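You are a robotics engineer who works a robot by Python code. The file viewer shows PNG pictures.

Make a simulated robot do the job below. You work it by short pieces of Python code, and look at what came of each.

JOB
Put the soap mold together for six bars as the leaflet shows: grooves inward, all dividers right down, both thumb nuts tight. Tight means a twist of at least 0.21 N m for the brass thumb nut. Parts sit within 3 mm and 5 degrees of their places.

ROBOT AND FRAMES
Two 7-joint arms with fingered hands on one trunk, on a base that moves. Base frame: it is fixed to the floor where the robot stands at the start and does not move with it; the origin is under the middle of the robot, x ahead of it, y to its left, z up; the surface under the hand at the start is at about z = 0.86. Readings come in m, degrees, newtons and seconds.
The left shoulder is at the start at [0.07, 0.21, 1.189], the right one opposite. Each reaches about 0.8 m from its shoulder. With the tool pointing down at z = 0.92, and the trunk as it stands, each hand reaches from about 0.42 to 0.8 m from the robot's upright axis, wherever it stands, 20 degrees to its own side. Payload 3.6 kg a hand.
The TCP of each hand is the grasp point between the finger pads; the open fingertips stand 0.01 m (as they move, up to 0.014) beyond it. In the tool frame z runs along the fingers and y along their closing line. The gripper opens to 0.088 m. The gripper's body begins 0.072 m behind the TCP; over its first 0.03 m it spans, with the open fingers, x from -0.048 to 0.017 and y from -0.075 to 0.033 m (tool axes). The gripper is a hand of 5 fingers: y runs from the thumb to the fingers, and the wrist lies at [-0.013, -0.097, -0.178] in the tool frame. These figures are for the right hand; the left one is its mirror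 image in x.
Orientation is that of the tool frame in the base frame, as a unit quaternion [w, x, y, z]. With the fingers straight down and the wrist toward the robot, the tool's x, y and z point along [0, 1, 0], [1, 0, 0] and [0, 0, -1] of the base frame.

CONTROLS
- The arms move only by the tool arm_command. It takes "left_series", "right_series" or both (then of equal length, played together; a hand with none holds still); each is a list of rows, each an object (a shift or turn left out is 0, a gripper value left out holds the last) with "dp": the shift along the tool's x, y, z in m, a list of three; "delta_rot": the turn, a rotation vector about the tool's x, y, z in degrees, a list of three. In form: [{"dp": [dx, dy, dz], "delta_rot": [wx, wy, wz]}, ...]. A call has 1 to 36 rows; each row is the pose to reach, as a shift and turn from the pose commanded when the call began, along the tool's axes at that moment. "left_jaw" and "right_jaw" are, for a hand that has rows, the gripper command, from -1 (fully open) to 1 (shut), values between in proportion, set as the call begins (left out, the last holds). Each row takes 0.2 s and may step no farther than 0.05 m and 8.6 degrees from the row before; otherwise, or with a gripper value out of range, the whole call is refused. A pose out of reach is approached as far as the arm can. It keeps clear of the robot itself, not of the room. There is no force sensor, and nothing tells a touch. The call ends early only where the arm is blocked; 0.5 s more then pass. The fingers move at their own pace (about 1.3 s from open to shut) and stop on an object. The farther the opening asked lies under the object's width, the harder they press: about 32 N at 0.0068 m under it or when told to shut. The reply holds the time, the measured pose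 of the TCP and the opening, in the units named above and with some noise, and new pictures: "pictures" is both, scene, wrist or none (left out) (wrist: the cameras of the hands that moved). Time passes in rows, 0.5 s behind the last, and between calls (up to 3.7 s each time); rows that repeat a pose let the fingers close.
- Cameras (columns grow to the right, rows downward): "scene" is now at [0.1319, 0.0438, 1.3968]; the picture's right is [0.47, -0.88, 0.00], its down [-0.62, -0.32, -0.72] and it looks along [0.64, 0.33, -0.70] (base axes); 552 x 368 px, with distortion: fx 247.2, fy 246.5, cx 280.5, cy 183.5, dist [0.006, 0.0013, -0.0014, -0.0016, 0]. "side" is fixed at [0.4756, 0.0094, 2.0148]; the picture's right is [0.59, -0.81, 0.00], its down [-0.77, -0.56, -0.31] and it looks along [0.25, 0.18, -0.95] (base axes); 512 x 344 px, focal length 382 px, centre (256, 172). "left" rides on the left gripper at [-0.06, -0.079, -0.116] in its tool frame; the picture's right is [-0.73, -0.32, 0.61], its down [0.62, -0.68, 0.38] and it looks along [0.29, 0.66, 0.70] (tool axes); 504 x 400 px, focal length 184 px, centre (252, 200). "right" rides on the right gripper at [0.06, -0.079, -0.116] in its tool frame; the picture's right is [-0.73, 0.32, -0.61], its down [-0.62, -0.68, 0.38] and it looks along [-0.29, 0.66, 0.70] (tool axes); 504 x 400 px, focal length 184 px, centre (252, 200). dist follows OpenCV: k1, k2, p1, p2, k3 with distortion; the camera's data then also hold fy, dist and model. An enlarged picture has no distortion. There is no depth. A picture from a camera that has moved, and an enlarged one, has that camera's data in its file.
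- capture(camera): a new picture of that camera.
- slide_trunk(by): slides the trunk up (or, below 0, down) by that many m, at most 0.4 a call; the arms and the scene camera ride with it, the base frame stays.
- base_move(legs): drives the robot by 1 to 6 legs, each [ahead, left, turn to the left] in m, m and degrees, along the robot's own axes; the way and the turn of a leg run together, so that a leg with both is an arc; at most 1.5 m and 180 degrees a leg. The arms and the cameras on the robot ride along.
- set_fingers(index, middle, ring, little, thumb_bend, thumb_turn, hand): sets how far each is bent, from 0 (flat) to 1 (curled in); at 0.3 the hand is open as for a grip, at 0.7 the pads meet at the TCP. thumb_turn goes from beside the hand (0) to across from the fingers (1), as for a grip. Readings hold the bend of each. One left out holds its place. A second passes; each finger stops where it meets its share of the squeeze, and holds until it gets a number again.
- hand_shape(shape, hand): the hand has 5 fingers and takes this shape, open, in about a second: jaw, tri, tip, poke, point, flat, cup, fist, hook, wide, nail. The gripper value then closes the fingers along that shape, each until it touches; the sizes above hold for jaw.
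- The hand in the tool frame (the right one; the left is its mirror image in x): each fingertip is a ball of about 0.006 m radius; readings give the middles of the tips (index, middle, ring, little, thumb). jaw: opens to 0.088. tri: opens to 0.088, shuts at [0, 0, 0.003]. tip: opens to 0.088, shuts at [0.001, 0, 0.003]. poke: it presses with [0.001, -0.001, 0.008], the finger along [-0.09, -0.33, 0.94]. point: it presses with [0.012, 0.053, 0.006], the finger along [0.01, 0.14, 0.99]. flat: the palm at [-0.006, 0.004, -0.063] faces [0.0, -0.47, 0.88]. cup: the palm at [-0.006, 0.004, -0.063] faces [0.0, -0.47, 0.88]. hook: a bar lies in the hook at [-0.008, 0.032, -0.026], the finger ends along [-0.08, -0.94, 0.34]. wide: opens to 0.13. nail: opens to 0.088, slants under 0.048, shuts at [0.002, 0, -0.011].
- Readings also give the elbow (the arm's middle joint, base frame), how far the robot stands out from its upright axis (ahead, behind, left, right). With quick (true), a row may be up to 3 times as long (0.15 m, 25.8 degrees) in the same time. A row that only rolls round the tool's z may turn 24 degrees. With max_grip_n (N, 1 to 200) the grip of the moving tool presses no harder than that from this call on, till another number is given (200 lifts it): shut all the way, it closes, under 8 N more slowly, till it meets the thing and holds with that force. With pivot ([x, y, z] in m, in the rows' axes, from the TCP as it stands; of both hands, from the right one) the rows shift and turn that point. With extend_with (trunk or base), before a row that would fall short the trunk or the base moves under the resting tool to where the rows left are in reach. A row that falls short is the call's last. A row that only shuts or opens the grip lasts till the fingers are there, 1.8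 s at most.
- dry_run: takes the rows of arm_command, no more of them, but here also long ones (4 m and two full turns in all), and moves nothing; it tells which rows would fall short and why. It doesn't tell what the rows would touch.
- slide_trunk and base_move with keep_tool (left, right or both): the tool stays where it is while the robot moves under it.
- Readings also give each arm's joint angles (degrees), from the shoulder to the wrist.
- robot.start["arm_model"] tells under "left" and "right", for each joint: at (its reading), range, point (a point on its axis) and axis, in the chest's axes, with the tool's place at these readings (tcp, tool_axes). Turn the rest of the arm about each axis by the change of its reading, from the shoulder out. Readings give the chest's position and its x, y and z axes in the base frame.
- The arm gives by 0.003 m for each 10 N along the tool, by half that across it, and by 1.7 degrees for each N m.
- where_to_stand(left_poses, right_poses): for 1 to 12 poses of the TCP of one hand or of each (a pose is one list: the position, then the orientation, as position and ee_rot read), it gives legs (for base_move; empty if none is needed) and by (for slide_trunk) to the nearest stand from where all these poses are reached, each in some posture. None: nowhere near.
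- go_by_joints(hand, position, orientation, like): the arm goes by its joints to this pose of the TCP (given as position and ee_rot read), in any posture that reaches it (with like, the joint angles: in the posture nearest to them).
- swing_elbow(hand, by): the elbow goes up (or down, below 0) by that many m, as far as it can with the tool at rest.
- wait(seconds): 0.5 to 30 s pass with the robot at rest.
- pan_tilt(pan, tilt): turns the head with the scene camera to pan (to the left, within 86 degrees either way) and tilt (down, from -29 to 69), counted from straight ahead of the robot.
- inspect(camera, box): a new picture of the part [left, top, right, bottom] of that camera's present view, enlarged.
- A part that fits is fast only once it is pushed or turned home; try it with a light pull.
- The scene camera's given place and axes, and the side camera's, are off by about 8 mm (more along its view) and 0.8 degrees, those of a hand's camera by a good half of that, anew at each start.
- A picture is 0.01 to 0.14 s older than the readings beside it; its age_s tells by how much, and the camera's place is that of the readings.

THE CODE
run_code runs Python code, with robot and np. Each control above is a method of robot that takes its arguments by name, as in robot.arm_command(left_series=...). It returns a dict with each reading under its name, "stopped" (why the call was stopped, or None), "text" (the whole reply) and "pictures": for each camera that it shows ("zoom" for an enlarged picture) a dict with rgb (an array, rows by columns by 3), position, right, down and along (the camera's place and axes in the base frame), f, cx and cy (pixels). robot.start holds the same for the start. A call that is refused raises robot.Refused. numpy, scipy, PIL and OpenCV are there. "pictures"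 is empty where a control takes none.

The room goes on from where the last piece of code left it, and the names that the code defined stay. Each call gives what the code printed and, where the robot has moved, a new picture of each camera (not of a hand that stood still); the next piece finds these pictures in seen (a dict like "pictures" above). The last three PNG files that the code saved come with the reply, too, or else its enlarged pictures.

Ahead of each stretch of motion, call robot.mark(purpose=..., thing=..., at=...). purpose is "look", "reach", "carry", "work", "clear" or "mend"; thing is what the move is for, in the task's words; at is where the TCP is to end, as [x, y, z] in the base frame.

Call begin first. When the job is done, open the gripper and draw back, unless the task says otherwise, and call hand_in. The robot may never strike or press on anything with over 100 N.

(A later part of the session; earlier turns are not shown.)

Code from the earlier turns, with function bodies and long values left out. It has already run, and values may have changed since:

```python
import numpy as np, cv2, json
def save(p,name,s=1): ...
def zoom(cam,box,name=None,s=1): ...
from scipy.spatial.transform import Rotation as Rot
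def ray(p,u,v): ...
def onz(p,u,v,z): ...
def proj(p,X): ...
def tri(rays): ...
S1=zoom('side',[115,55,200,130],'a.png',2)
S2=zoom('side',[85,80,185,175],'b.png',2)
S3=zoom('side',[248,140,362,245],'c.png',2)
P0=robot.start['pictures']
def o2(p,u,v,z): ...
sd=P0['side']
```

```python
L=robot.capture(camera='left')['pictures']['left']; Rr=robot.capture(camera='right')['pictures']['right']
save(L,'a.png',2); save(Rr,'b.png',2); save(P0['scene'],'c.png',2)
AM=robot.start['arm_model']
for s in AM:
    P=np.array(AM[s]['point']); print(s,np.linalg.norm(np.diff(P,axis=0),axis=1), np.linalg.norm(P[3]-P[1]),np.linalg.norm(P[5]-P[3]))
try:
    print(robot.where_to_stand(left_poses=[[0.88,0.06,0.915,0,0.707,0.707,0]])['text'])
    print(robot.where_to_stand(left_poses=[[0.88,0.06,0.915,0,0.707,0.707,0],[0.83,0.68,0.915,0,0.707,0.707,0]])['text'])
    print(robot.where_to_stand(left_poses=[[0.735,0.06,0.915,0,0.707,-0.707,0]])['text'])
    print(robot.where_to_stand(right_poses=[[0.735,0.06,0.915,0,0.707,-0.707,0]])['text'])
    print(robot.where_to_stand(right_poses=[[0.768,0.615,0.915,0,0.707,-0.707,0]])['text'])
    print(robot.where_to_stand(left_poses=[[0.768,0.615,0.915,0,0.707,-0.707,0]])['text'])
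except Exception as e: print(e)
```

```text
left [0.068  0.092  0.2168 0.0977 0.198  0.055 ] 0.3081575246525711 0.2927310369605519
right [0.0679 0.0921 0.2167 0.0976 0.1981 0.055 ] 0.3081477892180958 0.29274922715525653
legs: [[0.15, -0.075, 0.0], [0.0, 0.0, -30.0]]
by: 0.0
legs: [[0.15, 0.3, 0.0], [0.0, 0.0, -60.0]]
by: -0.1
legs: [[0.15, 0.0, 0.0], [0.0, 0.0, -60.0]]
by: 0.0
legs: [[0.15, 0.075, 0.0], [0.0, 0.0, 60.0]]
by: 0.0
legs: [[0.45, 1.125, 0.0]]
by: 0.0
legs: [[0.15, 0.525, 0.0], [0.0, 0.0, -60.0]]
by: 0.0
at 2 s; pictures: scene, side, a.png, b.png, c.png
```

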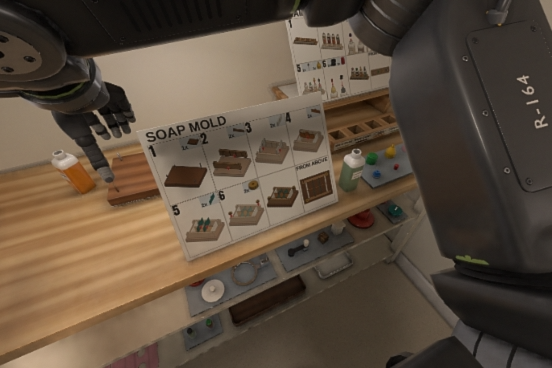

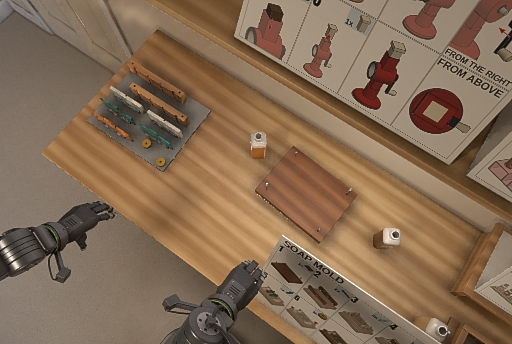

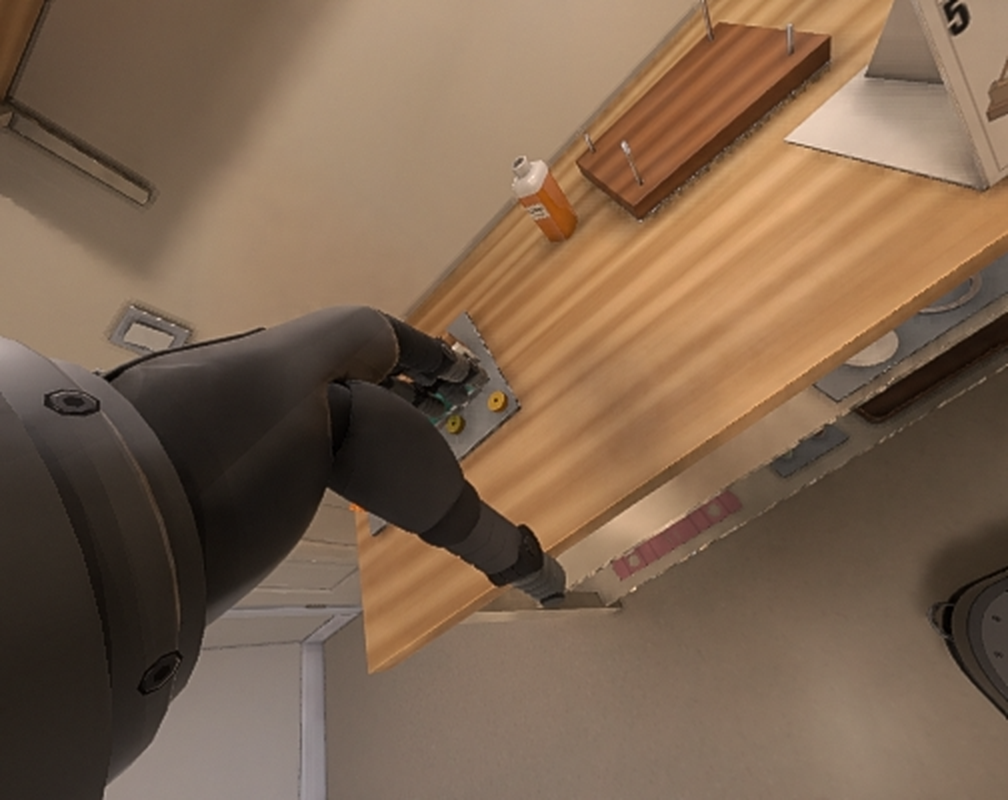

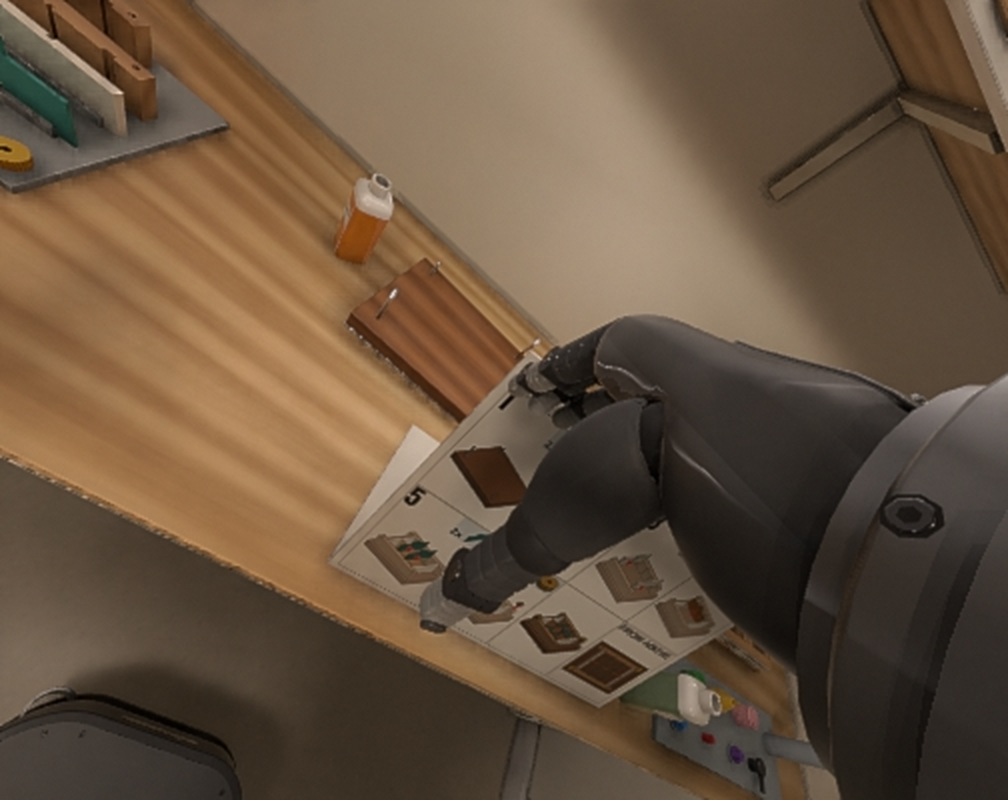

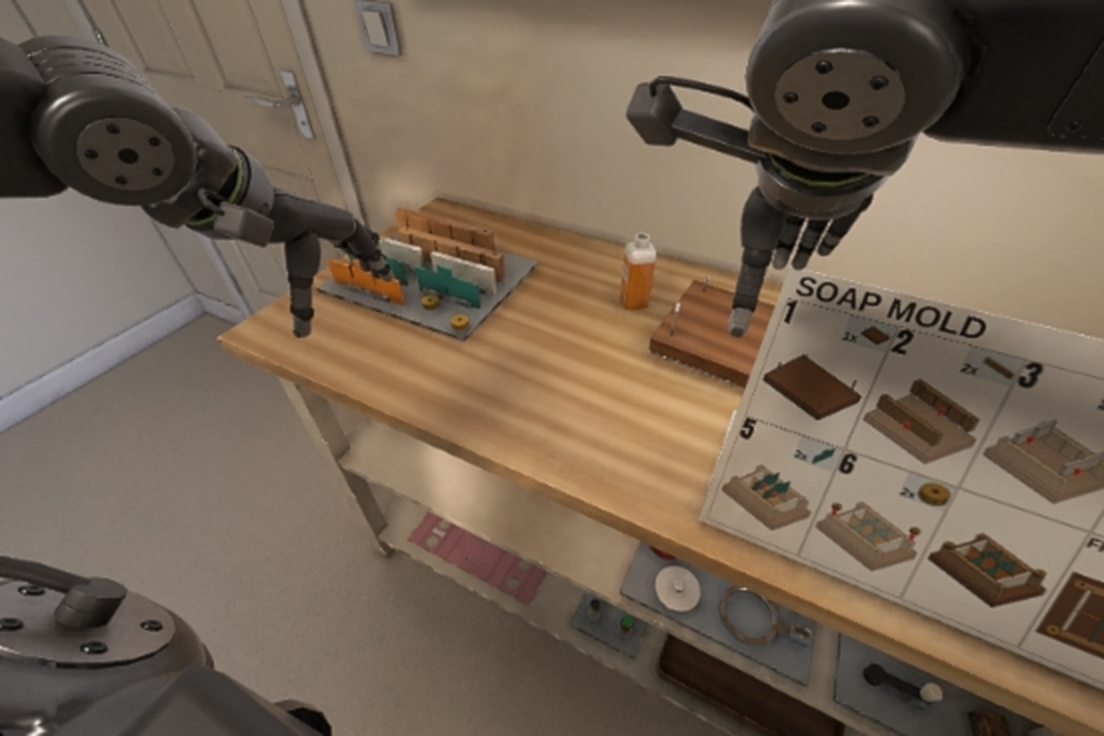

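```python
sc=P0['scene']
print('leg foot',o2(sc,387,556,0.0),o2(L,622,606,0.0))
print('table corner',tri([ray(sc,218/2,339/2),ray(L,370/2,674/2),ray(sd,42,153)]))
for z in (0.1,0.2,0.25): print('base',z,[o2(Rr,*uv,z) for uv in [(20,713),(75,697),(215,745),(240,790)]],o2(L,948,640,z),o2(L,960,590,z))
for z in (0.08,0.12,0.16): print('low shelf',z,o2(sc,380,540,z),o2(sc,700,735,z))
for z in (0.35,0.4,0.45): print('mid shelf',z,o2(sc,340,465,z),o2(sc,900,735,z))
print('bracket',tri([ray(L,150/2,198/2),ray(Rr,772/2,190/2)]))
print('bottle top',tri([ray(L,520/2,161/2),ray(Rr,380/2,182/2),ray(sc,644/2,238/2),ray(sd,259,136)]))
print('leaf corner',tri([ray(Rr,530/2,353/2),ray(sc,783/2,269/2),ray(sd,283,235)]))
print('stud top',tri([ray(L,625/2,144/2),ray(Rr,394/2,291/2),ray(sc,678/2,303/2),ray(S3,263/2,287/2)]))
print('stud foot',tri([ray(L,641/2,184/2),ray(Rr,378/2,316/2),ray(S3,260/2,326/2)]))
zoom('right',[330,0,504,170],'a.png',2)
zoom('right',[0,320,140,400],'b.png',2)
zoom('left',[420,250,504,370],'c.png',2)
```

```text
leg foot [0.472  0.7932 0.    ] [0.4921 0.785  0.    ]
table corner (array([0.4194, 0.8186, 0.8696]), [np.float64(0.006701255146712903), np.float64(0.008365664992668219), np.float64(0.0018111767758037499)])
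base 0.1 [array([0.1672, 0.2026, 0.1   ]), array([0.2073, 0.151 , 0.1   ]), array([ 0.2111, -0.1247,  0.1   ]), array([ 0.1636, -0.2217,  0.1   ])] [0.1801 0.2115 0.1   ] [0.2342 0.1345 0.1   ]
base 0.2 [array([0.1861, 0.1952, 0.2   ]), array([0.2229, 0.1479, 0.2   ]), array([ 0.2264, -0.1048,  0.2   ]), array([ 0.1828, -0.1937,  0.2   ])] [0.1907 0.2224 0.2   ] [0.24   0.1521 0.2   ]
base 0.25 [array([0.1956, 0.1915, 0.25  ]), array([0.2307, 0.1464, 0.25  ]), array([ 0.234 , -0.0949,  0.25  ]), array([ 0.1924, -0.1797,  0.25  ])] [0.196  0.2278 0.25  ] [0.2429 0.161  0.25  ]
low shelf 0.08 [0.479  0.7996 0.08  ] [ 0.4613 -0.1238  0.08  ]
low shelf 0.12 [0.4685 0.7767 0.12  ] [ 0.4513 -0.1187  0.12  ]
low shelf 0.16 [0.4579 0.7537 0.16  ] [ 0.4413 -0.1136  0.16  ]
mid shelf 0.35 [0.5136 0.8734 0.35  ] [ 0.5543 -0.3927  0.35  ]
mid shelf 0.4 [0.4954 0.8338 0.4   ] [ 0.5341 -0.3718  0.4   ]
mid shelf 0.45 [0.4771 0.7942 0.45  ] [ 0.514 -0.351  0.45 ]
bracket (array([0.092 , 0.2298, 1.2651]), [np.float64(0.045251565587306565), np.float64(0.04525156558730632)])
bottle top (array([0.8327, 0.2613, 0.9945]), [np.float64(0.005919182369725862), np.float64(0.002744155327514442), np.float64(0.003944149790867759), np.float64(0.0009897134532891188)])
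leaf corner (array([0.6195, 0.0395, 1.1211]), [np.float64(0.003898053103687203), np.float64(0.005825202133892123), np.float64(0.0021681121213082714)])
stud top (array([0.7405, 0.1658, 0.957 ]), [np.float64(0.006175764334601011), np.float64(0.0030552789149168847), np.float64(0.0033481436806834116), np.float64(0.001438753222200766)])
stud foot (array([0.7404, 0.1651, 0.9014]), [np.float64(0.006418884790727863), np.float64(0.0032231286785267634), np.float64(0.0034293324130345573)])
at 2 s; pictures: a.png, b.png, c.png
```

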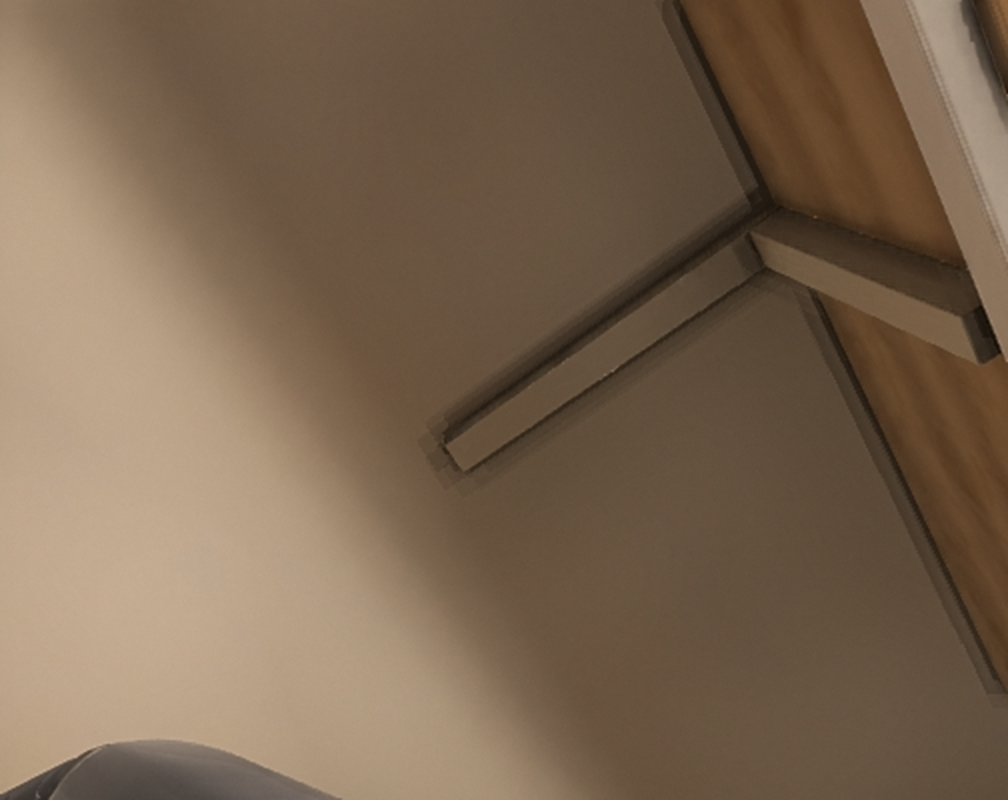

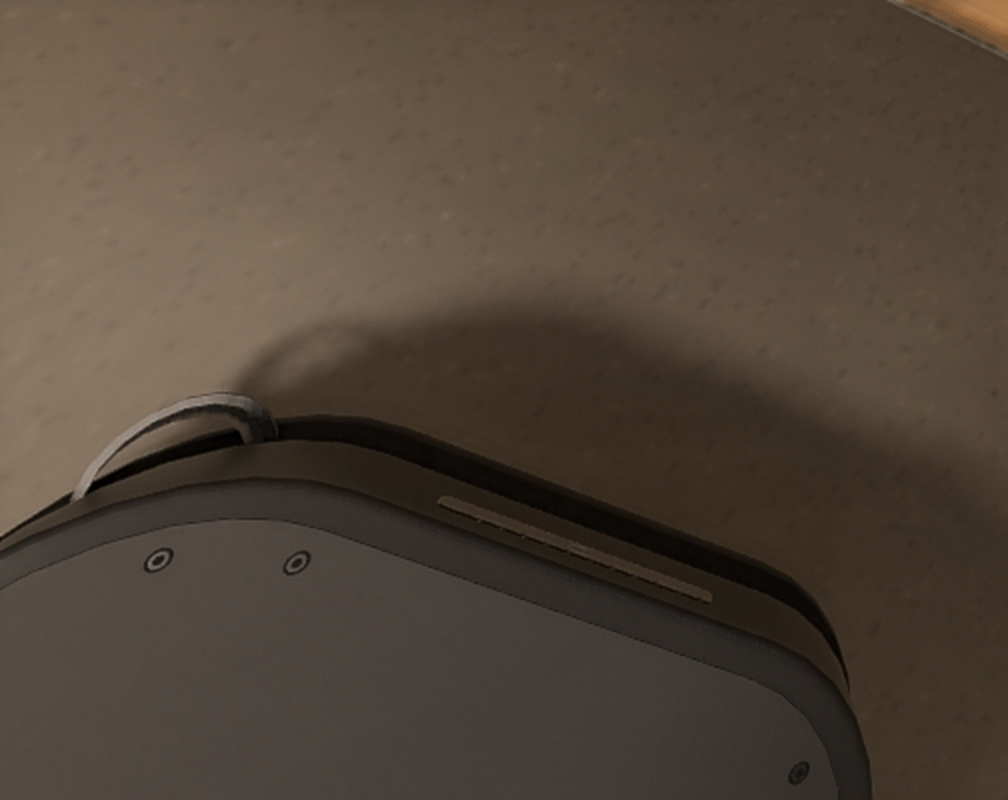

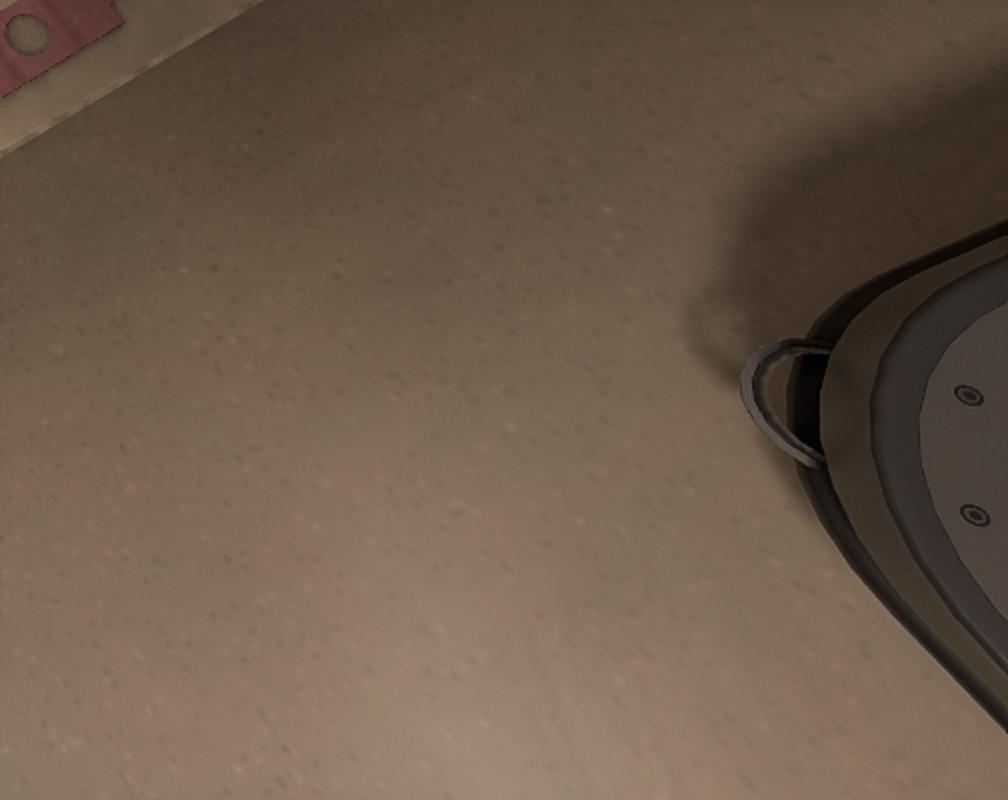

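```python
def onx(p,u,v,x):
    o,d=ray(p,u,v); return o+d*(x-o[0])/d[0]
for xw in (1.02,):
    a=onx(Rr,905/2,95/2,xw); print('shelf/wall',a,'bracket low',onx(Rr,772/2,190/2,xw))
    o,d=ray(Rr,1005/2,135/2); t=(a[1]-o[1])/d[1]; print('bracket tip',o+t*d)
    print('L',onx(L,10/2,105/2,xw),onx(L,150/2,198/2,xw))
    for z in (1.35,1.4): print('shelf edge side',onz(sd,170,0,z),onz(sd,512,215,z),'poster',onz(sd,236,37,z),onz(sd,450,165,z))

def Rz(a): return Rot.from_euler('z',a,degrees=True).as_matrix()
RD=np.array([[0,1,0],[1,0,0],[0,0,-1.]])   # columns: tool x,y,z for yaw 0
def Rtool(psi,tiltx=0,tilty=0):
    return Rz(psi)@RD@Rot.from_euler('y',tilty,degrees=True).as_matrix()@Rot.from_euler('x',tiltx,degrees=True).as_matrix()
def q2R(q): return Rot.from_quat([q[1],q[2],q[3],q[0]]).as_matrix()
def R2q(R):
    q=Rot.from_matrix(R).as_quat(); return [float(q[3]),float(q[0]),float(q[1]),float(q[2])]
def rodr(a,t):
    K=np.array([[0,-a[2],a[1]],[a[2],0,-a[0]],[-a[1],a[0],0]]); return np.eye(3)+np.sin(t)*K+(1-np.cos(t))*K@K
ARM={}
for s in AM:
    ax=np.array(AM[s]['axis']); ax/=np.linalg.norm(ax,axis=1)[:,None]
    U,_,Vt=np.linalg.svd(np.array(AM[s]['tool_axes']).T)
    ARM[s]=dict(at=np.array(AM[s]['at']),rng=np.array(AM[s]['range']),pt=np.array(AM[s]['point']),ax=ax,tcp=np.array(AM[s]['tcp']),R=U@Vt)
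def fk(s,q):
    A=ARM[s]; R=np.eye(3); t=np.zeros(3); pts=[];axs=[]
    for i in range(7):
        pts.append(R@A['pt'][i]+t); axs.append(R@A['ax'][i])
        Ri=rodr(A['ax'][i],np.radians(q[i]-A['at'][i])); ti=A['pt'][i]-Ri@A['pt'][i]
        t=R@ti+t; R=R@Ri
    return R@A['tcp']+t,R@A['R'],np.array(pts),np.array(axs)
def ik(s,p,R,q0,it=120,margin=2,center=0.0):
    A=ARM[s]; q=np.array(q0,float); lo=A['rng'][:,0]+margin; hi=A['rng'][:,1]-margin
    for k in range(it):
        pp,RR,pts,axs=fk(s,q)
        e=np.r_[p-pp,0.2*Rot.from_matrix(R@RR.T).as_rotvec()]
        if np.linalg.norm(e)<2e-4 and (center==0 or k>25): return q,np.linalg.norm(e)
        J=np.vstack([np.cross(axs,pp-pts).T,0.2*axs.T])
        free=np.ones(7,bool)
        for _ in range(3):
            Jf=J*free; Jp=Jf.T@np.linalg.inv(Jf@Jf.T+1e-4*np.eye(6)); dq=Jp@e
            if center and k<25:
                mid=(lo+hi)/2; u=(q-mid)/((hi-lo)/2); dq+=(np.eye(7)-Jp@Jf)@(-center*u**5*free)
            dq=np.degrees(dq); bad=((q<=lo+1e-6)&(dq<0))|((q>=hi-1e-6)&(dq>0))
            if not (bad&free).any(): break
            free&=~bad
        m=np.abs(dq).max(); 
        if m>15: dq*=15/m
        q=np.clip(q+dq,lo,hi)
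    return q,np.linalg.norm(e)
def to_chest(st,p,R):
    x,y,h,z=st; Rh=Rz(h); return Rh.T@(np.array(p)-[x,y,z]),Rh.T@R
def from_chest(st,P):
    x,y,h,z=st; return P@Rz(h).T+[x,y,z]
print(fk('left',ARM['left']['at'])[:2])
print(ik('left',*to_chest((0.15,0.0,-30,1.188),[0.88,0.06,0.93],Rtool(0)),ARM['left']['at']))
```

```text
shelf/wall [ 1.02   -0.1121  1.4133] bracket low [ 1.02   -0.1138  1.2834]
bracket tip [ 0.8248 -0.1121  1.4111]
L [1.02   0.671  1.4191] [1.02   0.6811 1.2844]
shelf edge side [0.8504 0.5138 1.35  ] [ 0.8517 -0.2752  1.35  ] poster [0.8594 0.3431 1.35  ] [ 0.8706 -0.1434  1.35  ]
shelf edge side [0.8222 0.4758 1.4   ] [ 0.8234 -0.2538  1.4   ] poster [0.8305 0.318  1.4   ] [ 0.8409 -0.1319  1.4   ]
(array([ 0.3724,  0.3903, -0.0685]), array([[ 0.0003,  1.    ,  0.0025],
       [ 1.    , -0.0003,  0.0018],
       [ 0.0018,  0.0025, -1.    ]]))
(array([-59.1309, 137.2503,  19.3851,  84.2482,  73.8647, -31.4689,  84.6125]), np.float64(2.3316343523533097e-05))
at 2 s; pictures: none, as the robot has not moved
```

```python
def seg(a,b,n): return a+(b-a)*np.linspace(0,1,n)[:,None]
def arm_spheres(s,q,st):
    p,R,pts,axs=fk(s,q); m=1 if s=='right' else -1
    T=lambda v:p+R@np.array([m*v[0],v[1],v[2]])
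    P=np.vstack([seg(pts[1],pts[3],6),seg(pts[3],pts[5],8),seg(pts[5],T([-0.014,-0.02,-0.075]),4),[T([0.06,-0.079,-0.116])],[T([0.04,-0.1,-0.14])]])
    r=np.r_[[0.06]*6,np.linspace(0.058,0.045,8),[0.045,0.042,0.04,0.04],0.025,0.025]
    return from_chest(st,P),r
def boxd(P,lo,hi): return np.linalg.norm(np.maximum(0,np.maximum(np.array(lo)-P,P-np.array(hi))),axis=1)
def clear(P,r):
    a=np.array([0.467,0.86]);b=np.array([0.622,1.122]); d=b-a
    t=np.clip(((P[:,[0,2]]-a)@d)/(d@d),0,1); dxz=np.linalg.norm(P[:,[0,2]]-a-t[:,None]*d,axis=1)
    dy=np.maximum(0,np.maximum(P[:,1]-0.042,-0.48-P[:,1]))
    out=dict(leaf=(np.hypot(dxz,dy)-r).min(),bottle=(boxd(P,[0.805,0.235,0.86],[0.85,0.28,0.997])-r).min(),
      bottle2=(boxd(P,[0.78,-0.24,0.86],[0.84,-0.18,0.997])-r).min(),
      shelf=(boxd(P,[0.81,-1,1.39],[1.03,0.9,2])-r).min(),wall=(1.02-P[:,0]-r).min(),table=(boxd(P,[0.42,-1,0.8],[1.03,0.83,0.87])-r).min())
    k=min(out,key=out.get); return out[k],k
rng=np.random.default_rng(0)
def analytic(s,p,R,nphi=36):
    # shoulder, wrist, elbow circle -> numeric solution seeds
    A=ARM[s]; S=A['pt'][1]; Wl=A['R'].T@(A['pt'][5]-A['tcp']); W=p+R@Wl
    return np.linalg.norm(W-S)
def jm(s,q): A=ARM[s]; return np.minimum(q-A['rng'][:,0],A['rng'][:,1]-q)
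def sols(s,st,p,R,n=6):
    pc,Rc=to_chest(st,p,R)
    if analytic(s,pc,Rc)>0.598: return []
    out=[]
    for k in range(n):
        A=ARM[s]; q0=A['at'] if k==0 else rng.uniform(A['rng'][:,0],A['rng'][:,1])
        q,e=ik(s,pc,Rc,q0,it=60,center=0.3)
        if e<5e-4: out.append((q,clear(*arm_spheres(s,q,st)),jm(s,q).min()))
    return out
import time
t=time.time()
for s in ('left','right'):
    A=ARM[s]; print(s,A['R'].T@(A['pt'][5]-A['tcp']),A['R'].T@A['ax'][6])
def best(s,st,p,psi,n=6):
    S=sols(s,st,p,Rtool(psi),n)
    if not S: return None
    return max(S,key=lambda a:min(a[1][0]*500,a[2]))
for st in [(0.15,0.0,-60,1.188),(0.15,0.1,-60,1.3),(0.15,0.2,-60,1.3),(0.15,0.1,-90,1.3),(0.15,0.2,-90,1.188),(0.15,0.2,-90,1.35)]:
    print(st,best('left',st,[0.735,0.067,0.935],176.5),best('left',st,[0.803,-0.009,0.935],86.5))
print(time.time()-t)
```

```text
left [ 0.0126 -0.0969 -0.1778] [-0.     -0.6018 -0.7986]
right [-0.0125 -0.0969 -0.1779] [0.     0.6018 0.7986]
(0.15, 0.0, -60, 1.188) (array([-22.5645, 123.19  , -40.537 ,  87.4793, -20.6682,  75.5189,  12.0784]), (np.float64(0.10000061443020494), 'table'), np.float64(5.481132590430164)) (array([-39.4586, 132.6166, -14.3836,  93.4069, 113.3646, -68.6456, 151.8614]), (np.float64(0.07897139491363855), 'bottle2'), np.float64(12.354418689757864))
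(0.15, 0.1, -60, 1.3) (array([  96.5945,   76.4977, -137.9654,   74.2838,  132.5576,  -79.    , -143.9113]), (np.float64(0.10000597522517288), 'table'), np.float64(2.0)) (array([ 76.3205,  -5.4189, 106.4402,  69.7879,  57.2407,  66.7474, -85.603 ]), (np.float64(0.00027169265868467324), 'leaf'), np.float64(14.252608707090346))
(0.15, 0.2, -60, 1.3) (array([  90.3702,   60.3391, -133.9947,   63.1782,  142.0475,  -79.    , -141.2728]), (np.float64(0.10000242977872645), 'table'), np.float64(2.0)) (array([  77.6305,   -0.3433,  111.2974,   42.749 , -133.9002,  -79.    ,  114.4917]), (np.float64(0.006198509243571362), 'leaf'), np.float64(2.0))
(0.15, 0.1, -90, 1.3) (array([ -53.2922,  108.4613,  -62.3646,   75.5214, -154.0123,  -69.9183,  158.1582]), (np.float64(0.09869418990648608), 'shelf'), np.float64(9.987739461794575)) (array([  2.9816, 103.331 , -66.2778,  83.3913, 102.062 , -65.7233, 157.452 ]), (np.float64(0.0789716260697492), 'bottle2'), np.float64(14.547972625502808))
(0.15, 0.2, -90, 1.188) (array([141.0024,  52.3409, 111.0559,  83.3165,  23.4275,  78.5006, -10.4876]), (np.float64(0.08357500739829696), 'leaf'), np.float64(2.499422190797901)) (array([-30.0649, 123.9961, -38.6548,  80.7847, -51.3169,  70.0257, -32.5422]), (np.float64(0.07015525561894452), 'leaf'), np.float64(10.974325816264795))
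(0.15, 0.2, -90, 1.35) (array([  53.018 ,   94.1288, -120.0226,   65.1393,  156.7739,  -69.4088, -161.2821]), (np.float64(0.09070088206950978), 'shelf'), np.float64(7.2260836245284)) (array([  61.4552,   81.4468, -110.7687,   62.093 ,   95.0272,  -79.    ,  157.2972]), (np.float64(0.07901257690550936), 'bottle2'), np.float64(2.0))
2.1519343852996826
at 2 s; pictures: none, as the robot has not moved
```

```python
def rodv(a,t):
    K=np.array([[0,-a[2],a[1]],[a[2],0,-a[0]],[-a[1],a[0],0]]); t=np.asarray(t)[:,None,None]
    return np.eye(3)+np.sin(t)*K+(1-np.cos(t))*(K@K)
def ang_about(a,u,v):
    u=u-np.outer(u@a,a) if u.ndim>1 else u-(u@a)*a
    v=v-np.outer(v@a,a) if v.ndim>1 else v-(v@a)*a
    return np.arctan2(np.cross(u,v)@a,(u*v).sum(-1))
def three(a1,a2,a3,R,sg):
    # R=R1(t1)R2(t2)R3(t3), vectorised
    v=R@a3; c=a1@a2
    al=(c*(a2@a3)-v@a1)/(c*c-1); be=(c*(v@a1)-a2@a3)/(c*c-1); n=np.cross(a1,a2)
    g2=(1-al**2-be**2-2*al*be*c)/(n@n); z=np.outer(al,a1)+np.outer(be,a2)+sg*np.outer(np.sqrt(np.maximum(g2,0)),n)
    t2=ang_about(a2,a3,z); t1=ang_about(a1,z,v)
    R3=np.transpose(rodv(a1,t1)@rodv(a2,t2),(0,2,1))@R; u=np.cross(a3,a2)
    t3=ang_about(a3,u,R3@u); return np.stack([t1,t2,t3],1)
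def aik(s,p,R,nphi=72):
    A=ARM[s]; S=A['pt'][1]; E0=A['pt'][3]; W0=A['pt'][5]; ax=A['ax']
    W=p+R@(A['R'].T@(W0-A['tcp'])); D=np.linalg.norm(W-S)
    qs=np.linspace(2,144,143); Ws=E0+rodv(ax[3],np.radians(qs-A['at'][3]))@(W0-E0); Ds=np.linalg.norm(Ws-S,axis=1)
    i=Ds.argmax()
    if D>Ds[i] or D<Ds[-1]: return np.zeros((0,7)),None,W
    q4=np.interp(D,Ds[i:][::-1],qs[i:][::-1]); R4=rodr(ax[3],np.radians(q4-A['at'][3])); w=E0+R4@(W0-E0)-S
    u=(W-S)/D; R0=Rot.align_vectors([u],[w/np.linalg.norm(w)])[0].as_matrix()
    Rs=rodv(u,np.linspace(0,2*np.pi,nphi,endpoint=False))@R0
    Rw=np.transpose(Rs@R4,(0,2,1))@(R@A['R'].T); E=S+Rs@(E0-S)
    Q=[];Es=[]
    for s1 in (1,-1):
        a=three(ax[0],ax[1],ax[2],Rs,s1)
        for s2 in (1,-1):
            b=three(ax[4],ax[5],ax[6],Rw,s2)
            q=np.degrees(np.c_[a,np.zeros(nphi),b])+A['at']; q[:,3]=q4
            mid=A['rng'].mean(1); q=(q-mid+180)%360-180+mid
            Q.append(q);Es.append(E)
    Q=np.vstack(Q);Es=np.vstack(Es); ok=((Q>A['rng'][:,0])&(Q<A['rng'][:,1])).all(1)
    return Q[ok],Es[ok],W
def feas(s,st,p,R,mm=4,cl=0.02,full=False):
    pc,Rc=to_chest(st,p,R); Q,E,W=aik(s,pc,Rc)
    if len(Q)==0: return [] if full else -1
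    A=ARM[s]; M=np.minimum(Q-A['rng'][:,0],A['rng'][:,1]-Q).min(1); out=[]
    for i in np.argsort(-M):
        if M[i]<mm: break
        c=clear(*arm_spheres(s,Q[i],st))
        if c[0]>cl:
            if not full: return M[i]
            out.append((Q[i],M[i],c,from_chest(st,E[i])))
    return out if full else -1
pc,Rc=to_chest((0.15,0,-30,1.188),[0.88,0.06,0.93],Rtool(0)); Q,E,W=aik('left',pc,Rc); print(len(Q),fk('left',Q[0])[0]-pc)
POS=dict(R1=(0.828,0.678,0.92),R2=(0.768,0.615,0.92),W1=(0.718,0.711,0.92),W2=(0.724,0.555,0.92),M1=(0.88,0.058,0.935),M2=(0.735,0.067,0.935),M3=(0.812,0.133,0.935),M4=(0.803,-0.009,0.935),N1=(0.742,0.165,0.95),N2=(0.874,-0.04,0.95))
psis=np.arange(-180,181,15)
def show(s,st,keys=POS):
    print(s,st)
    for k in keys:
        print('  ',k,''.join(('|' if a%90==0 else '')+(lambda m:'.' if m<0 else str(min(9,int(m//5))))(feas(s,st,POS[k],Rtool(a))) for a in psis))
t=time.time()
for st in [(0.15,0.35,-60,1.188),(0.15,0.35,-72,1.1),(0.15,0.35,-72,1.28),(0.19,0.15,0,1.188)]: show('left',st)
print(time.time()-t)
```

```text
92 [-0.0001  0.0001 -0.    ]
left (0.15, 0.35, -60, 1.188)
   R1 |......|..3566|578888|7741..|.
   R2 |......|245544|565567|776520|.
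   W1 |......|.23334|556667|888641|.
   W2 |111123|444334|332334|566542|1
   M1 |......|578765|4322..|......|.
   M2 |..1357|78653.|......|......|.
   M3 |...135|687653|322222|......|.
   M4 |....15|788654|2.....|......|.
   N1 |.12457|865544|3211.1|20....|.
   N2 |......|..6765|4.....|......|.
left (0.15, 0.35, -72, 1.1)
   R1 |......|...222|345788|763...|.
   R2 |......|.12233|446667|88631.|.
   W1 |......|..00..|113577|87652.|.
   W2 |.....0|122222|333334|567531|.
   M1 |.....2|467765|4321..|......|.
   M2 |..1357|77655.|......|......|.
   M3 |...135|777765|444222|......|.
   M4 |....24|566654|30....|......|.
   N1 |..1356|654333|333313|20....|.
   N2 |......|356543|21....|......|.
left (0.15, 0.35, -72, 1.28)
   R1 |......|...333|479888|981...|.
   R2 |......|021224|577877|777531|.
   W1 |......|..1012|335888|988741|.
   W2 |211112|222334|655556|667753|2
   M1 |......|689986|5544..|......|.
   M2 |.13579|98875.|......|......|.
   M3 |...247|989985|443334|2.....|.
   M4 |....37|899865|3220..|......|.
   N1 |.13689|876554|543222|421...|.
   N2 |......|.58986|54....|......|.
left (0.19, 0.15, 0, 1.188)
   R1 |......|......|787656|......|.
   R2 |......|..1578|876432|232...|.
   W1 |......|...257|887544|454...|.
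   W2 |......|035788|764211|1112..|.
   M1 |......|....11|......|......|.
   M2 |....25|67776.|......|......|.
   M3 |......|467776|5431..|......|.
   M4 |......|..2322|......|......|.
   N1 |....24|677765|43221.|......|.
   N2 |......|......|......|......|.
3.598625659942627
at 2 s; pictures: none, as the robot has not moved
```

```python
def req(st,items,s='left'):
    return [min(feas(s,st,np.array(POS[k])+[0,0,dz],Rtool(a)) for dz in (0,0.08)) for k,a in items]
main=[('R1',2.4),('R2',2.4),('W1',2.4),('M1',-3.5),('M3',-93.5),('M4',-93.5),('N2',-80),('N2',20)]
for h in (-50,-60,-70,-80,-90):
  for z in (1.22,1.3,1.36):
    for y in (0.25,0.33,0.4):
        st=(0.155 if h>-85 else 0.18,y,h,z); print(st,np.round(req(st,main)))
print('M2 reversed')
for h in (-60,-70,-80,-90):
  for z in (1.22,1.3,1.36):
    print(h,z,[int(req((0.155 if h>-85 else 0.18,y,h,z),[('M2',176.5)])[0]) for y in (0,0.05,0.1,0.15,0.2,0.25,0.3)],'W2',[int(req((0.155 if h>-85 else 0.18,y,h,z),[('W2',182.4)])[0]) for y in (0.35,0.4,0.45,0.5,0.55,0.6,0.65)])
```

```text
(0.155, 0.25, -50, 1.22) [28. 28. 25. 18. 26. 33. 29. 13.]
(0.155, 0.33, -50, 1.22) [33. 31. 22. 20. 31. 31. -1. -1.]
(0.155, 0.4, -50, 1.22) [30. 23. 26. 21. 31. -1. -1. -1.]
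(0.155, 0.25, -50, 1.3) [38. 33. 34. 23. 35. 39. -1. -1.]
(0.155, 0.33, -50, 1.3) [36. 33. 27. 25. 38. 23. -1. -1.]
(0.155, 0.4, -50, 1.3) [30. 27. 28. -1. 37. -1. -1. -1.]
(0.155, 0.25, -50, 1.36) [41. 37. 28. 28. 40. 40. -1. -1.]
(0.155, 0.33, -50, 1.36) [40. 30. 37. 24. 41. -1. -1. -1.]
(0.155, 0.4, -50, 1.36) [34. 33. 28. -1. 31. -1. -1. -1.]
(0.155, 0.25, -60, 1.22) [26. 24. 12. 22. 37. 31. 31. 18.]
(0.155, 0.33, -60, 1.22) [26. 25. 23. 19. 33. 32. 16. -1.]
(0.155, 0.4, -60, 1.22) [32. 25. 21. 19. 31. 30. -1. -1.]
(0.155, 0.25, -60, 1.3) [29. 34. 12. 22. 44. 40. 38. 18.]
(0.155, 0.33, -60, 1.3) [36. 28. 26. 24. 37. 38. -1. -1.]
(0.155, 0.4, -60, 1.3) [35. 26. 28. 24. 38. -1. -1. -1.]
(0.155, 0.25, -60, 1.36) [23. 28. 18. 27. 42. 43. 12. 21.]
(0.155, 0.33, -60, 1.36) [32. 33. 26. 28. 45. 30. -1. -1.]
(0.155, 0.4, -60, 1.36) [38. 27. 34. -1. 42. -1. -1. -1.]
(0.155, 0.25, -70, 1.22) [12. 12. -1. 31. 34. 39. 29. 25.]
(0.155, 0.33, -70, 1.22) [20. 24.  6. 25. 39. 32. 30. 13.]
(0.155, 0.4, -70, 1.22) [27. 24. 18. 26. 38. 32. -1. -1.]
(0.155, 0.25, -70, 1.3) [20. 14. 10. 30. 41. 39. 39. 26.]
(0.155, 0.33, -70, 1.3) [23. 29. 12. 26. 46. 39. 26. 19.]
(0.155, 0.4, -70, 1.3) [36. 28. 19. 26. 38. 37. -1. -1.]
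(0.155, 0.25, -70, 1.36) [-1. 19. 19. 30. 47. 46. 37. 26.]
(0.155, 0.33, -70, 1.36) [21. 27. 17. 28. 39. 43. -1. -1.]
(0.155, 0.4, -70, 1.36) [30. 27. 20. 28. 45. -1. -1. -1.]
(0.155, 0.25, -80, 1.22) [-1. -1.  8. 38. 22. 38. 40. 30.]
(0.155, 0.33, -80, 1.22) [ 7.  7. -1. 35. 32. 40. 27. 21.]
(0.155, 0.4, -80, 1.22) [13. 21.  5. 28. 38. 30. 26. -1.]
(0.155, 0.25, -80, 1.3) [-1. 12. 15. 38. 30. 45. 47. 32.]
(0.155, 0.33, -80, 1.3) [19. 13. 11. 30. 38. 41. 39. 27.]
(0.155, 0.4, -80, 1.3) [17. 25. 12. 34. 46. 39. -1. -1.]
(0.155, 0.25, -80, 1.36) [-1. 21. -1. 41. 39. 51. 44. 34.]
(0.155, 0.33, -80, 1.36) [27. 19. 16. 35. 32. 47. 15. 30.]
(0.155, 0.4, -80, 1.36) [20. 24. 18. 35. 52. 35. -1. -1.]
(0.18, 0.25, -90, 1.22) [-1.  7. -1. 35. 16. 23. 33. 32.]
(0.18, 0.33, -90, 1.22) [12.  4.  6. 36. 16. 36. 36. 30.]
(0.18, 0.4, -90, 1.22) [ 5.  5.  5. 37. 26. 38. 36. 20.]
(0.18, 0.25, -90, 1.3) [-1. 15. -1. 36. 26. 31. 38. 30.]
(0.18, 0.33, -90, 1.3) [20. 12. 11. 38. 27. 41. 45. 30.]
(0.18, 0.4, -90, 1.3) [16. 13. 12. 29. 32. 46. 39. 24.]
(0.18, 0.25, -90, 1.36) [-1. 18. -1. 37. 32. 39. 35. 28.]
(0.18, 0.33, -90, 1.36) [-1. 17. 16. 27. 36. 48. 45. 33.]
(0.18, 0.4, -90, 1.36) [22. 17. 15. 38. 40. 44. 11. -1.]
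M2 reversed
-60 1.22 [4, -1, -1, -1, -1, -1, -1] W2 [4, 6, 6, 7, 7, 6, 5]
-60 1.3 [12, 9, 4, 4, 4, -1, -1] W2 [11, 13, 14, 14, 6, 6, 8]
-60 1.36 [7, 8, 7, -1, -1, -1, -1] W2 [10, 11, 10, 12, 12, 5, 6]
-70 1.22 [5, 4, 4, -1, -1, -1, -1] W2 [4, 5, 7, 7, 8, 8, 7]
-70 1.3 [12, 12, 12, 10, 4, 4, -1] W2 [10, 13, 14, 15, 15, 15, 7]
-70 1.36 [15, 10, 9, 9, 6, -1, -1] W2 [13, 16, 17, 17, 14, 15, 13]
-80 1.22 [4, 4, 4, -1, -1, -1, -1] W2 [-1, 4, 5, 7, 7, 7, 7]
-80 1.3 [12, 12, 12, 11, 10, 8, -1] W2 [7, 10, 13, 14, 15, 15, 15]
-80 1.36 [16, 16, 16, 10, 10, 9, -1] W2 [9, 13, 16, 18, 18, 19, 16]
-90 1.22 [6, 7, 7, 6, 6, 5, -1] W2 [-1, 5, 7, 8, 9, 10, 10]
-90 1.3 [14, 15, 15, 15, 14, 12, 10] W2 [-1, 8, 14, 16, 17, 18, 18]
-90 1.36 [18, 19, 19, 19, 18, 16, 12] W2 [4, 7, 16, 19, 21, 22, 22]
at 2 s; pictures: none, as the robot has not moved
```

```python
cs=[robot.capture(camera='left') for i in range(6)]
print(cs[0].keys()); print(cs[0]['text'])
for c in cs: p=c['pictures']['left']; print(p['position'],p['right'],p['along'])
IM={}
def grab(tag,cam,boxes):
    out=[]
    for b in boxes:
        p=dict(zoom(cam,b)); p['cam']=cam; p['tag']=tag; out.append(p)
    IM.setdefault(tag,[]).extend(out); return out
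a=grab('side0','side',[[120,55,205,112],[120,85,205,142],[85,80,170,137],[85,105,170,162],[130,118,215,175],[250,142,335,199],[275,165,360,222],[252,187,337,244]])
print(a[0]['f'])
b=grab('left0','left',[[280,40,364,107],[340,0,424,67]]); c=grab('right0','right',[[0,0,84,67],[0,35,120,100],[165,120,249,187],[195,145,279,212]])
save(a[0],'a.png',2); save(a[3],'b.png',2); save(a[4],'c.png',2)
```

```text
dict_keys(['stopped', 'text', 'taken', 'pictures'])
taken
[0.3001 0.3348 1.2345] [-0.3241 -0.7273 -0.605 ] [ 0.6561  0.2879 -0.6976]
[0.3001 0.3348 1.2345] [-0.3241 -0.7273 -0.605 ] [ 0.6561  0.2879 -0.6976]
[0.3001 0.3348 1.2345] [-0.3241 -0.7273 -0.605 ] [ 0.6561  0.2879 -0.6976]
[0.3001 0.3348 1.2345] [-0.3241 -0.7273 -0.605 ] [ 0.6561  0.2879 -0.6976]
[0.3001 0.3348 1.2345] [-0.3241 -0.7273 -0.605 ] [ 0.6561  0.2879 -0.6976]
[0.3001 0.3348 1.2345] [-0.3241 -0.7273 -0.605 ] [ 0.6561  0.2879 -0.6976]
2298.6
at 2 s; pictures: a.png, b.png, c.png
```

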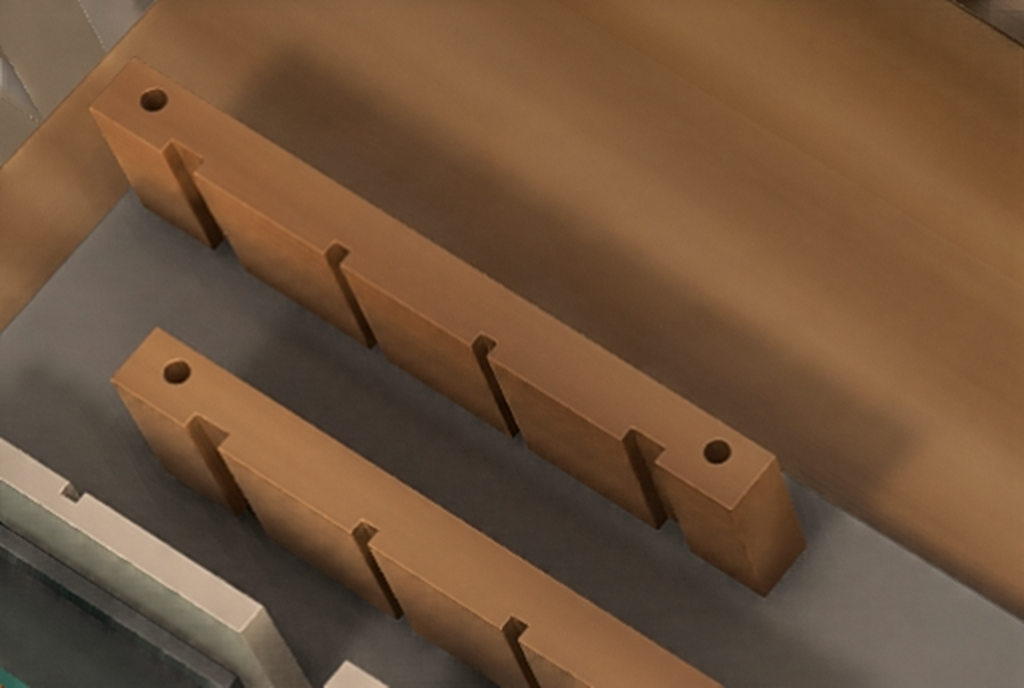

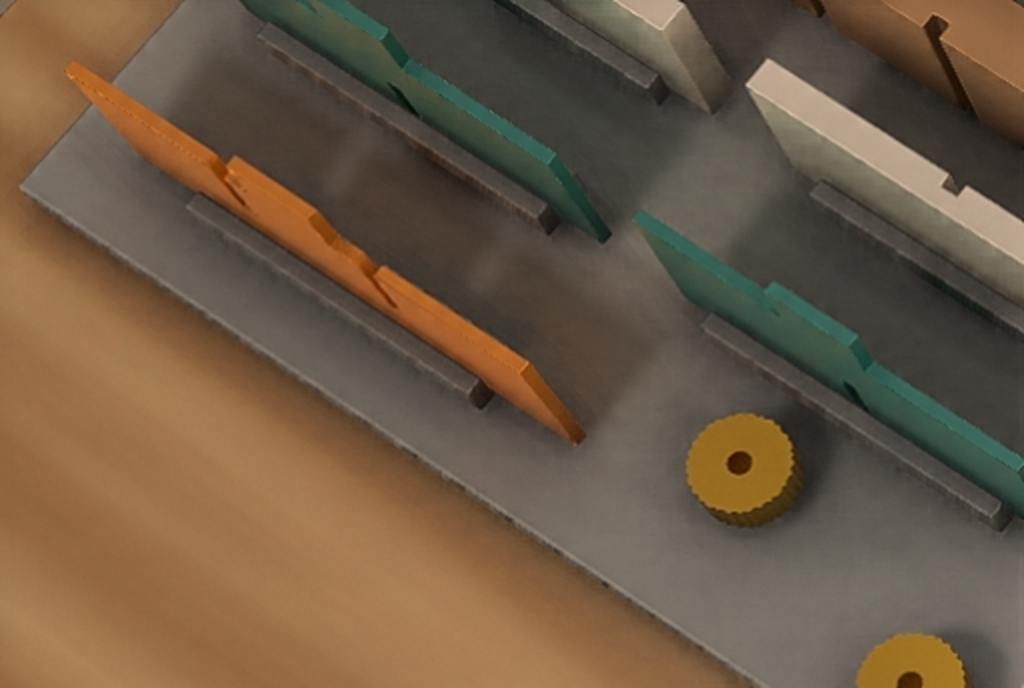

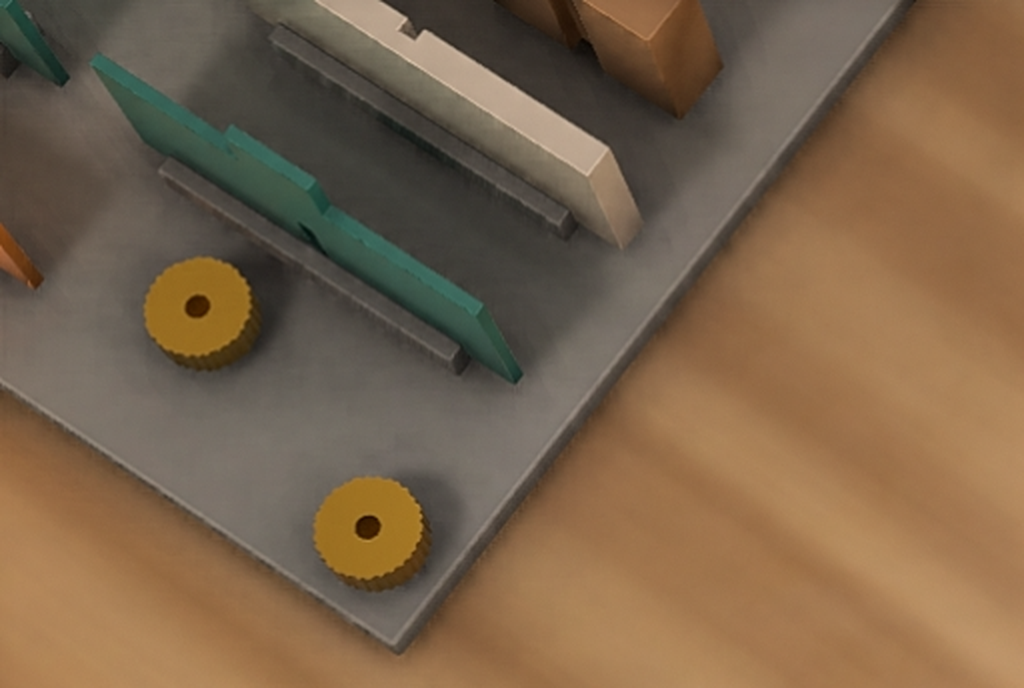

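```python
print(onz(sd,0,344,0),onz(sd,100,344,0),o2(sc,195,310,0))
robot.mark(purpose='reach',thing='long wall',at=[0.828,0.678,0.91])
r=robot.slide_trunk(by=0.14); print(r['stopped'],r['chest position'])
r=robot.base_move(legs=[[0.06,0.40,0]]); print(r['text'])
```

```text
[-0.442   0.8737  0.    ] [-0.1549  0.4836  0.    ] [0.9585 2.369  0.    ]
None [0.0025, 0.0015, 1.3286]
time_s: 7.2
left_position: [0.4445, 0.7917, 1.2571]
left_ee_rot: [0.001, 0.71, 0.705, -0.002]
left_opening: 0.0876
left_shape: jaw
left_bend: [0.3, 0.3, 0.3, 0.3, 0.3, 0.97]
left_fingertips: [[-0.0055, 0.0494, 0.0022], [0.0084, 0.0504, 0.0034], [0.0228, 0.0499, -0.0004], [0.036, 0.0481, -0.0163], [-0.001, -0.0497, 0.0003]]
left_joint angles: [29.8, 131.1, -29.9, 130.2, 107.9, -37.9, 22.6]
left_elbow: [0.0629, 0.8499, 1.5038]
right_position: [0.5363, 0.4531, 1.3253]
right_ee_rot: [0.001, 0.71, 0.704, -0.001]
right_opening: 0.0875
right_shape: jaw
right_bend: [0.3, 0.3, 0.3, 0.3, 0.3, 0.97]
right_fingertips: [[0.0047, 0.0495, 0.0024], [-0.0093, 0.0498, 0.003], [-0.0229, 0.05, 0.0004], [-0.0362, 0.0484, -0.0162], [0.0003, -0.0495, 0.0013]]
right_joint angles: [128.7, 11.9, -99.2, 99.7, 90.2, -81.0, 87.7]
right_elbow: [0.3721, 0.1512, 1.5135]
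trunk travel left (down, up): [-0.864, 0.076]
robot x, y, heading: [0.062, 0.3978, -0.2]
stands out: [0.535, 0.267, 0.527, 0.296]
chest position: [0.0665, 0.4034, 1.3283]
chest axes: [[1.0, -0.0077, -0.002], [0.0077, 1.0, -0.0026], [0.002, 0.0026, 1.0]]
head pan, tilt: [-25.1, 44.9]
at 7 s; pictures: scene, right, left, side
```

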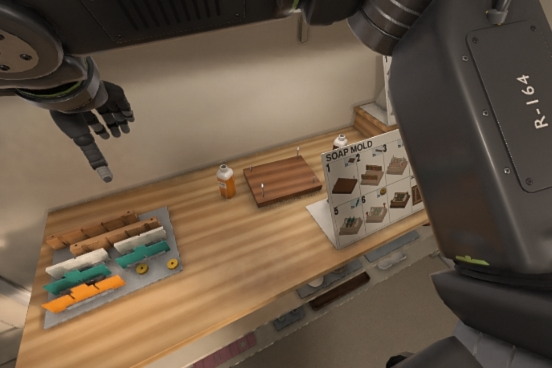

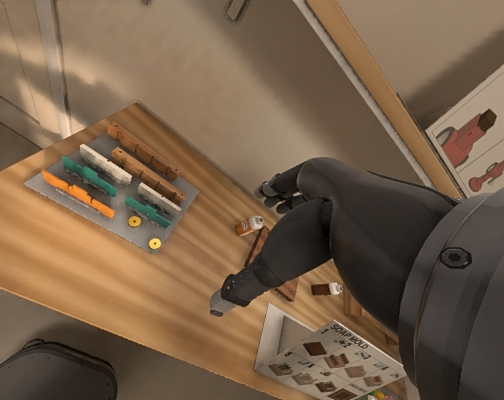

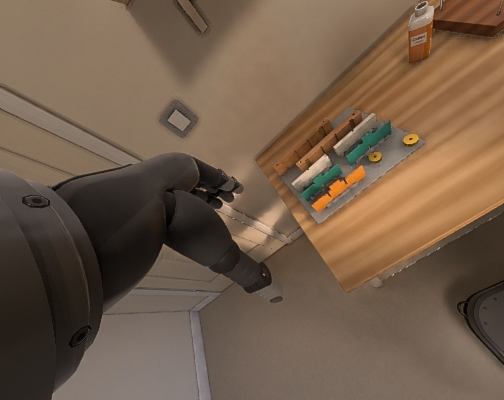

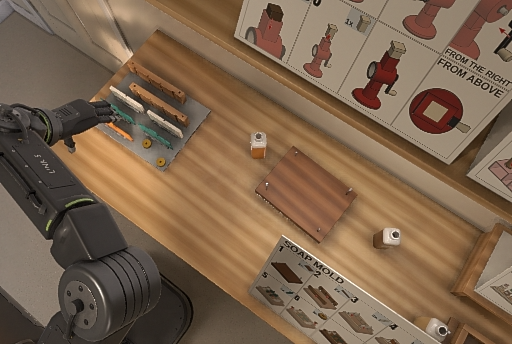

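```python
r1=r
a=grab('scene1','scene',[[40,200,150,273],[85,205,195,278],[35,255,145,328],[232,142,332,215]])
b=grab('left1','left',[[268,105,378,192],[315,100,430,191],[285,150,385,229],[420,0,504,67]])
c=grab('right1','right',[[70,115,190,210],[35,145,135,224],[105,170,205,255]])
save(a[1],'a.png',2); save(b[1],'b.png',2); save(c[0],'c.png',2)
S1p=dict(seen)
```

```text
at 7 s; pictures: a.png, b.png, c.png
```

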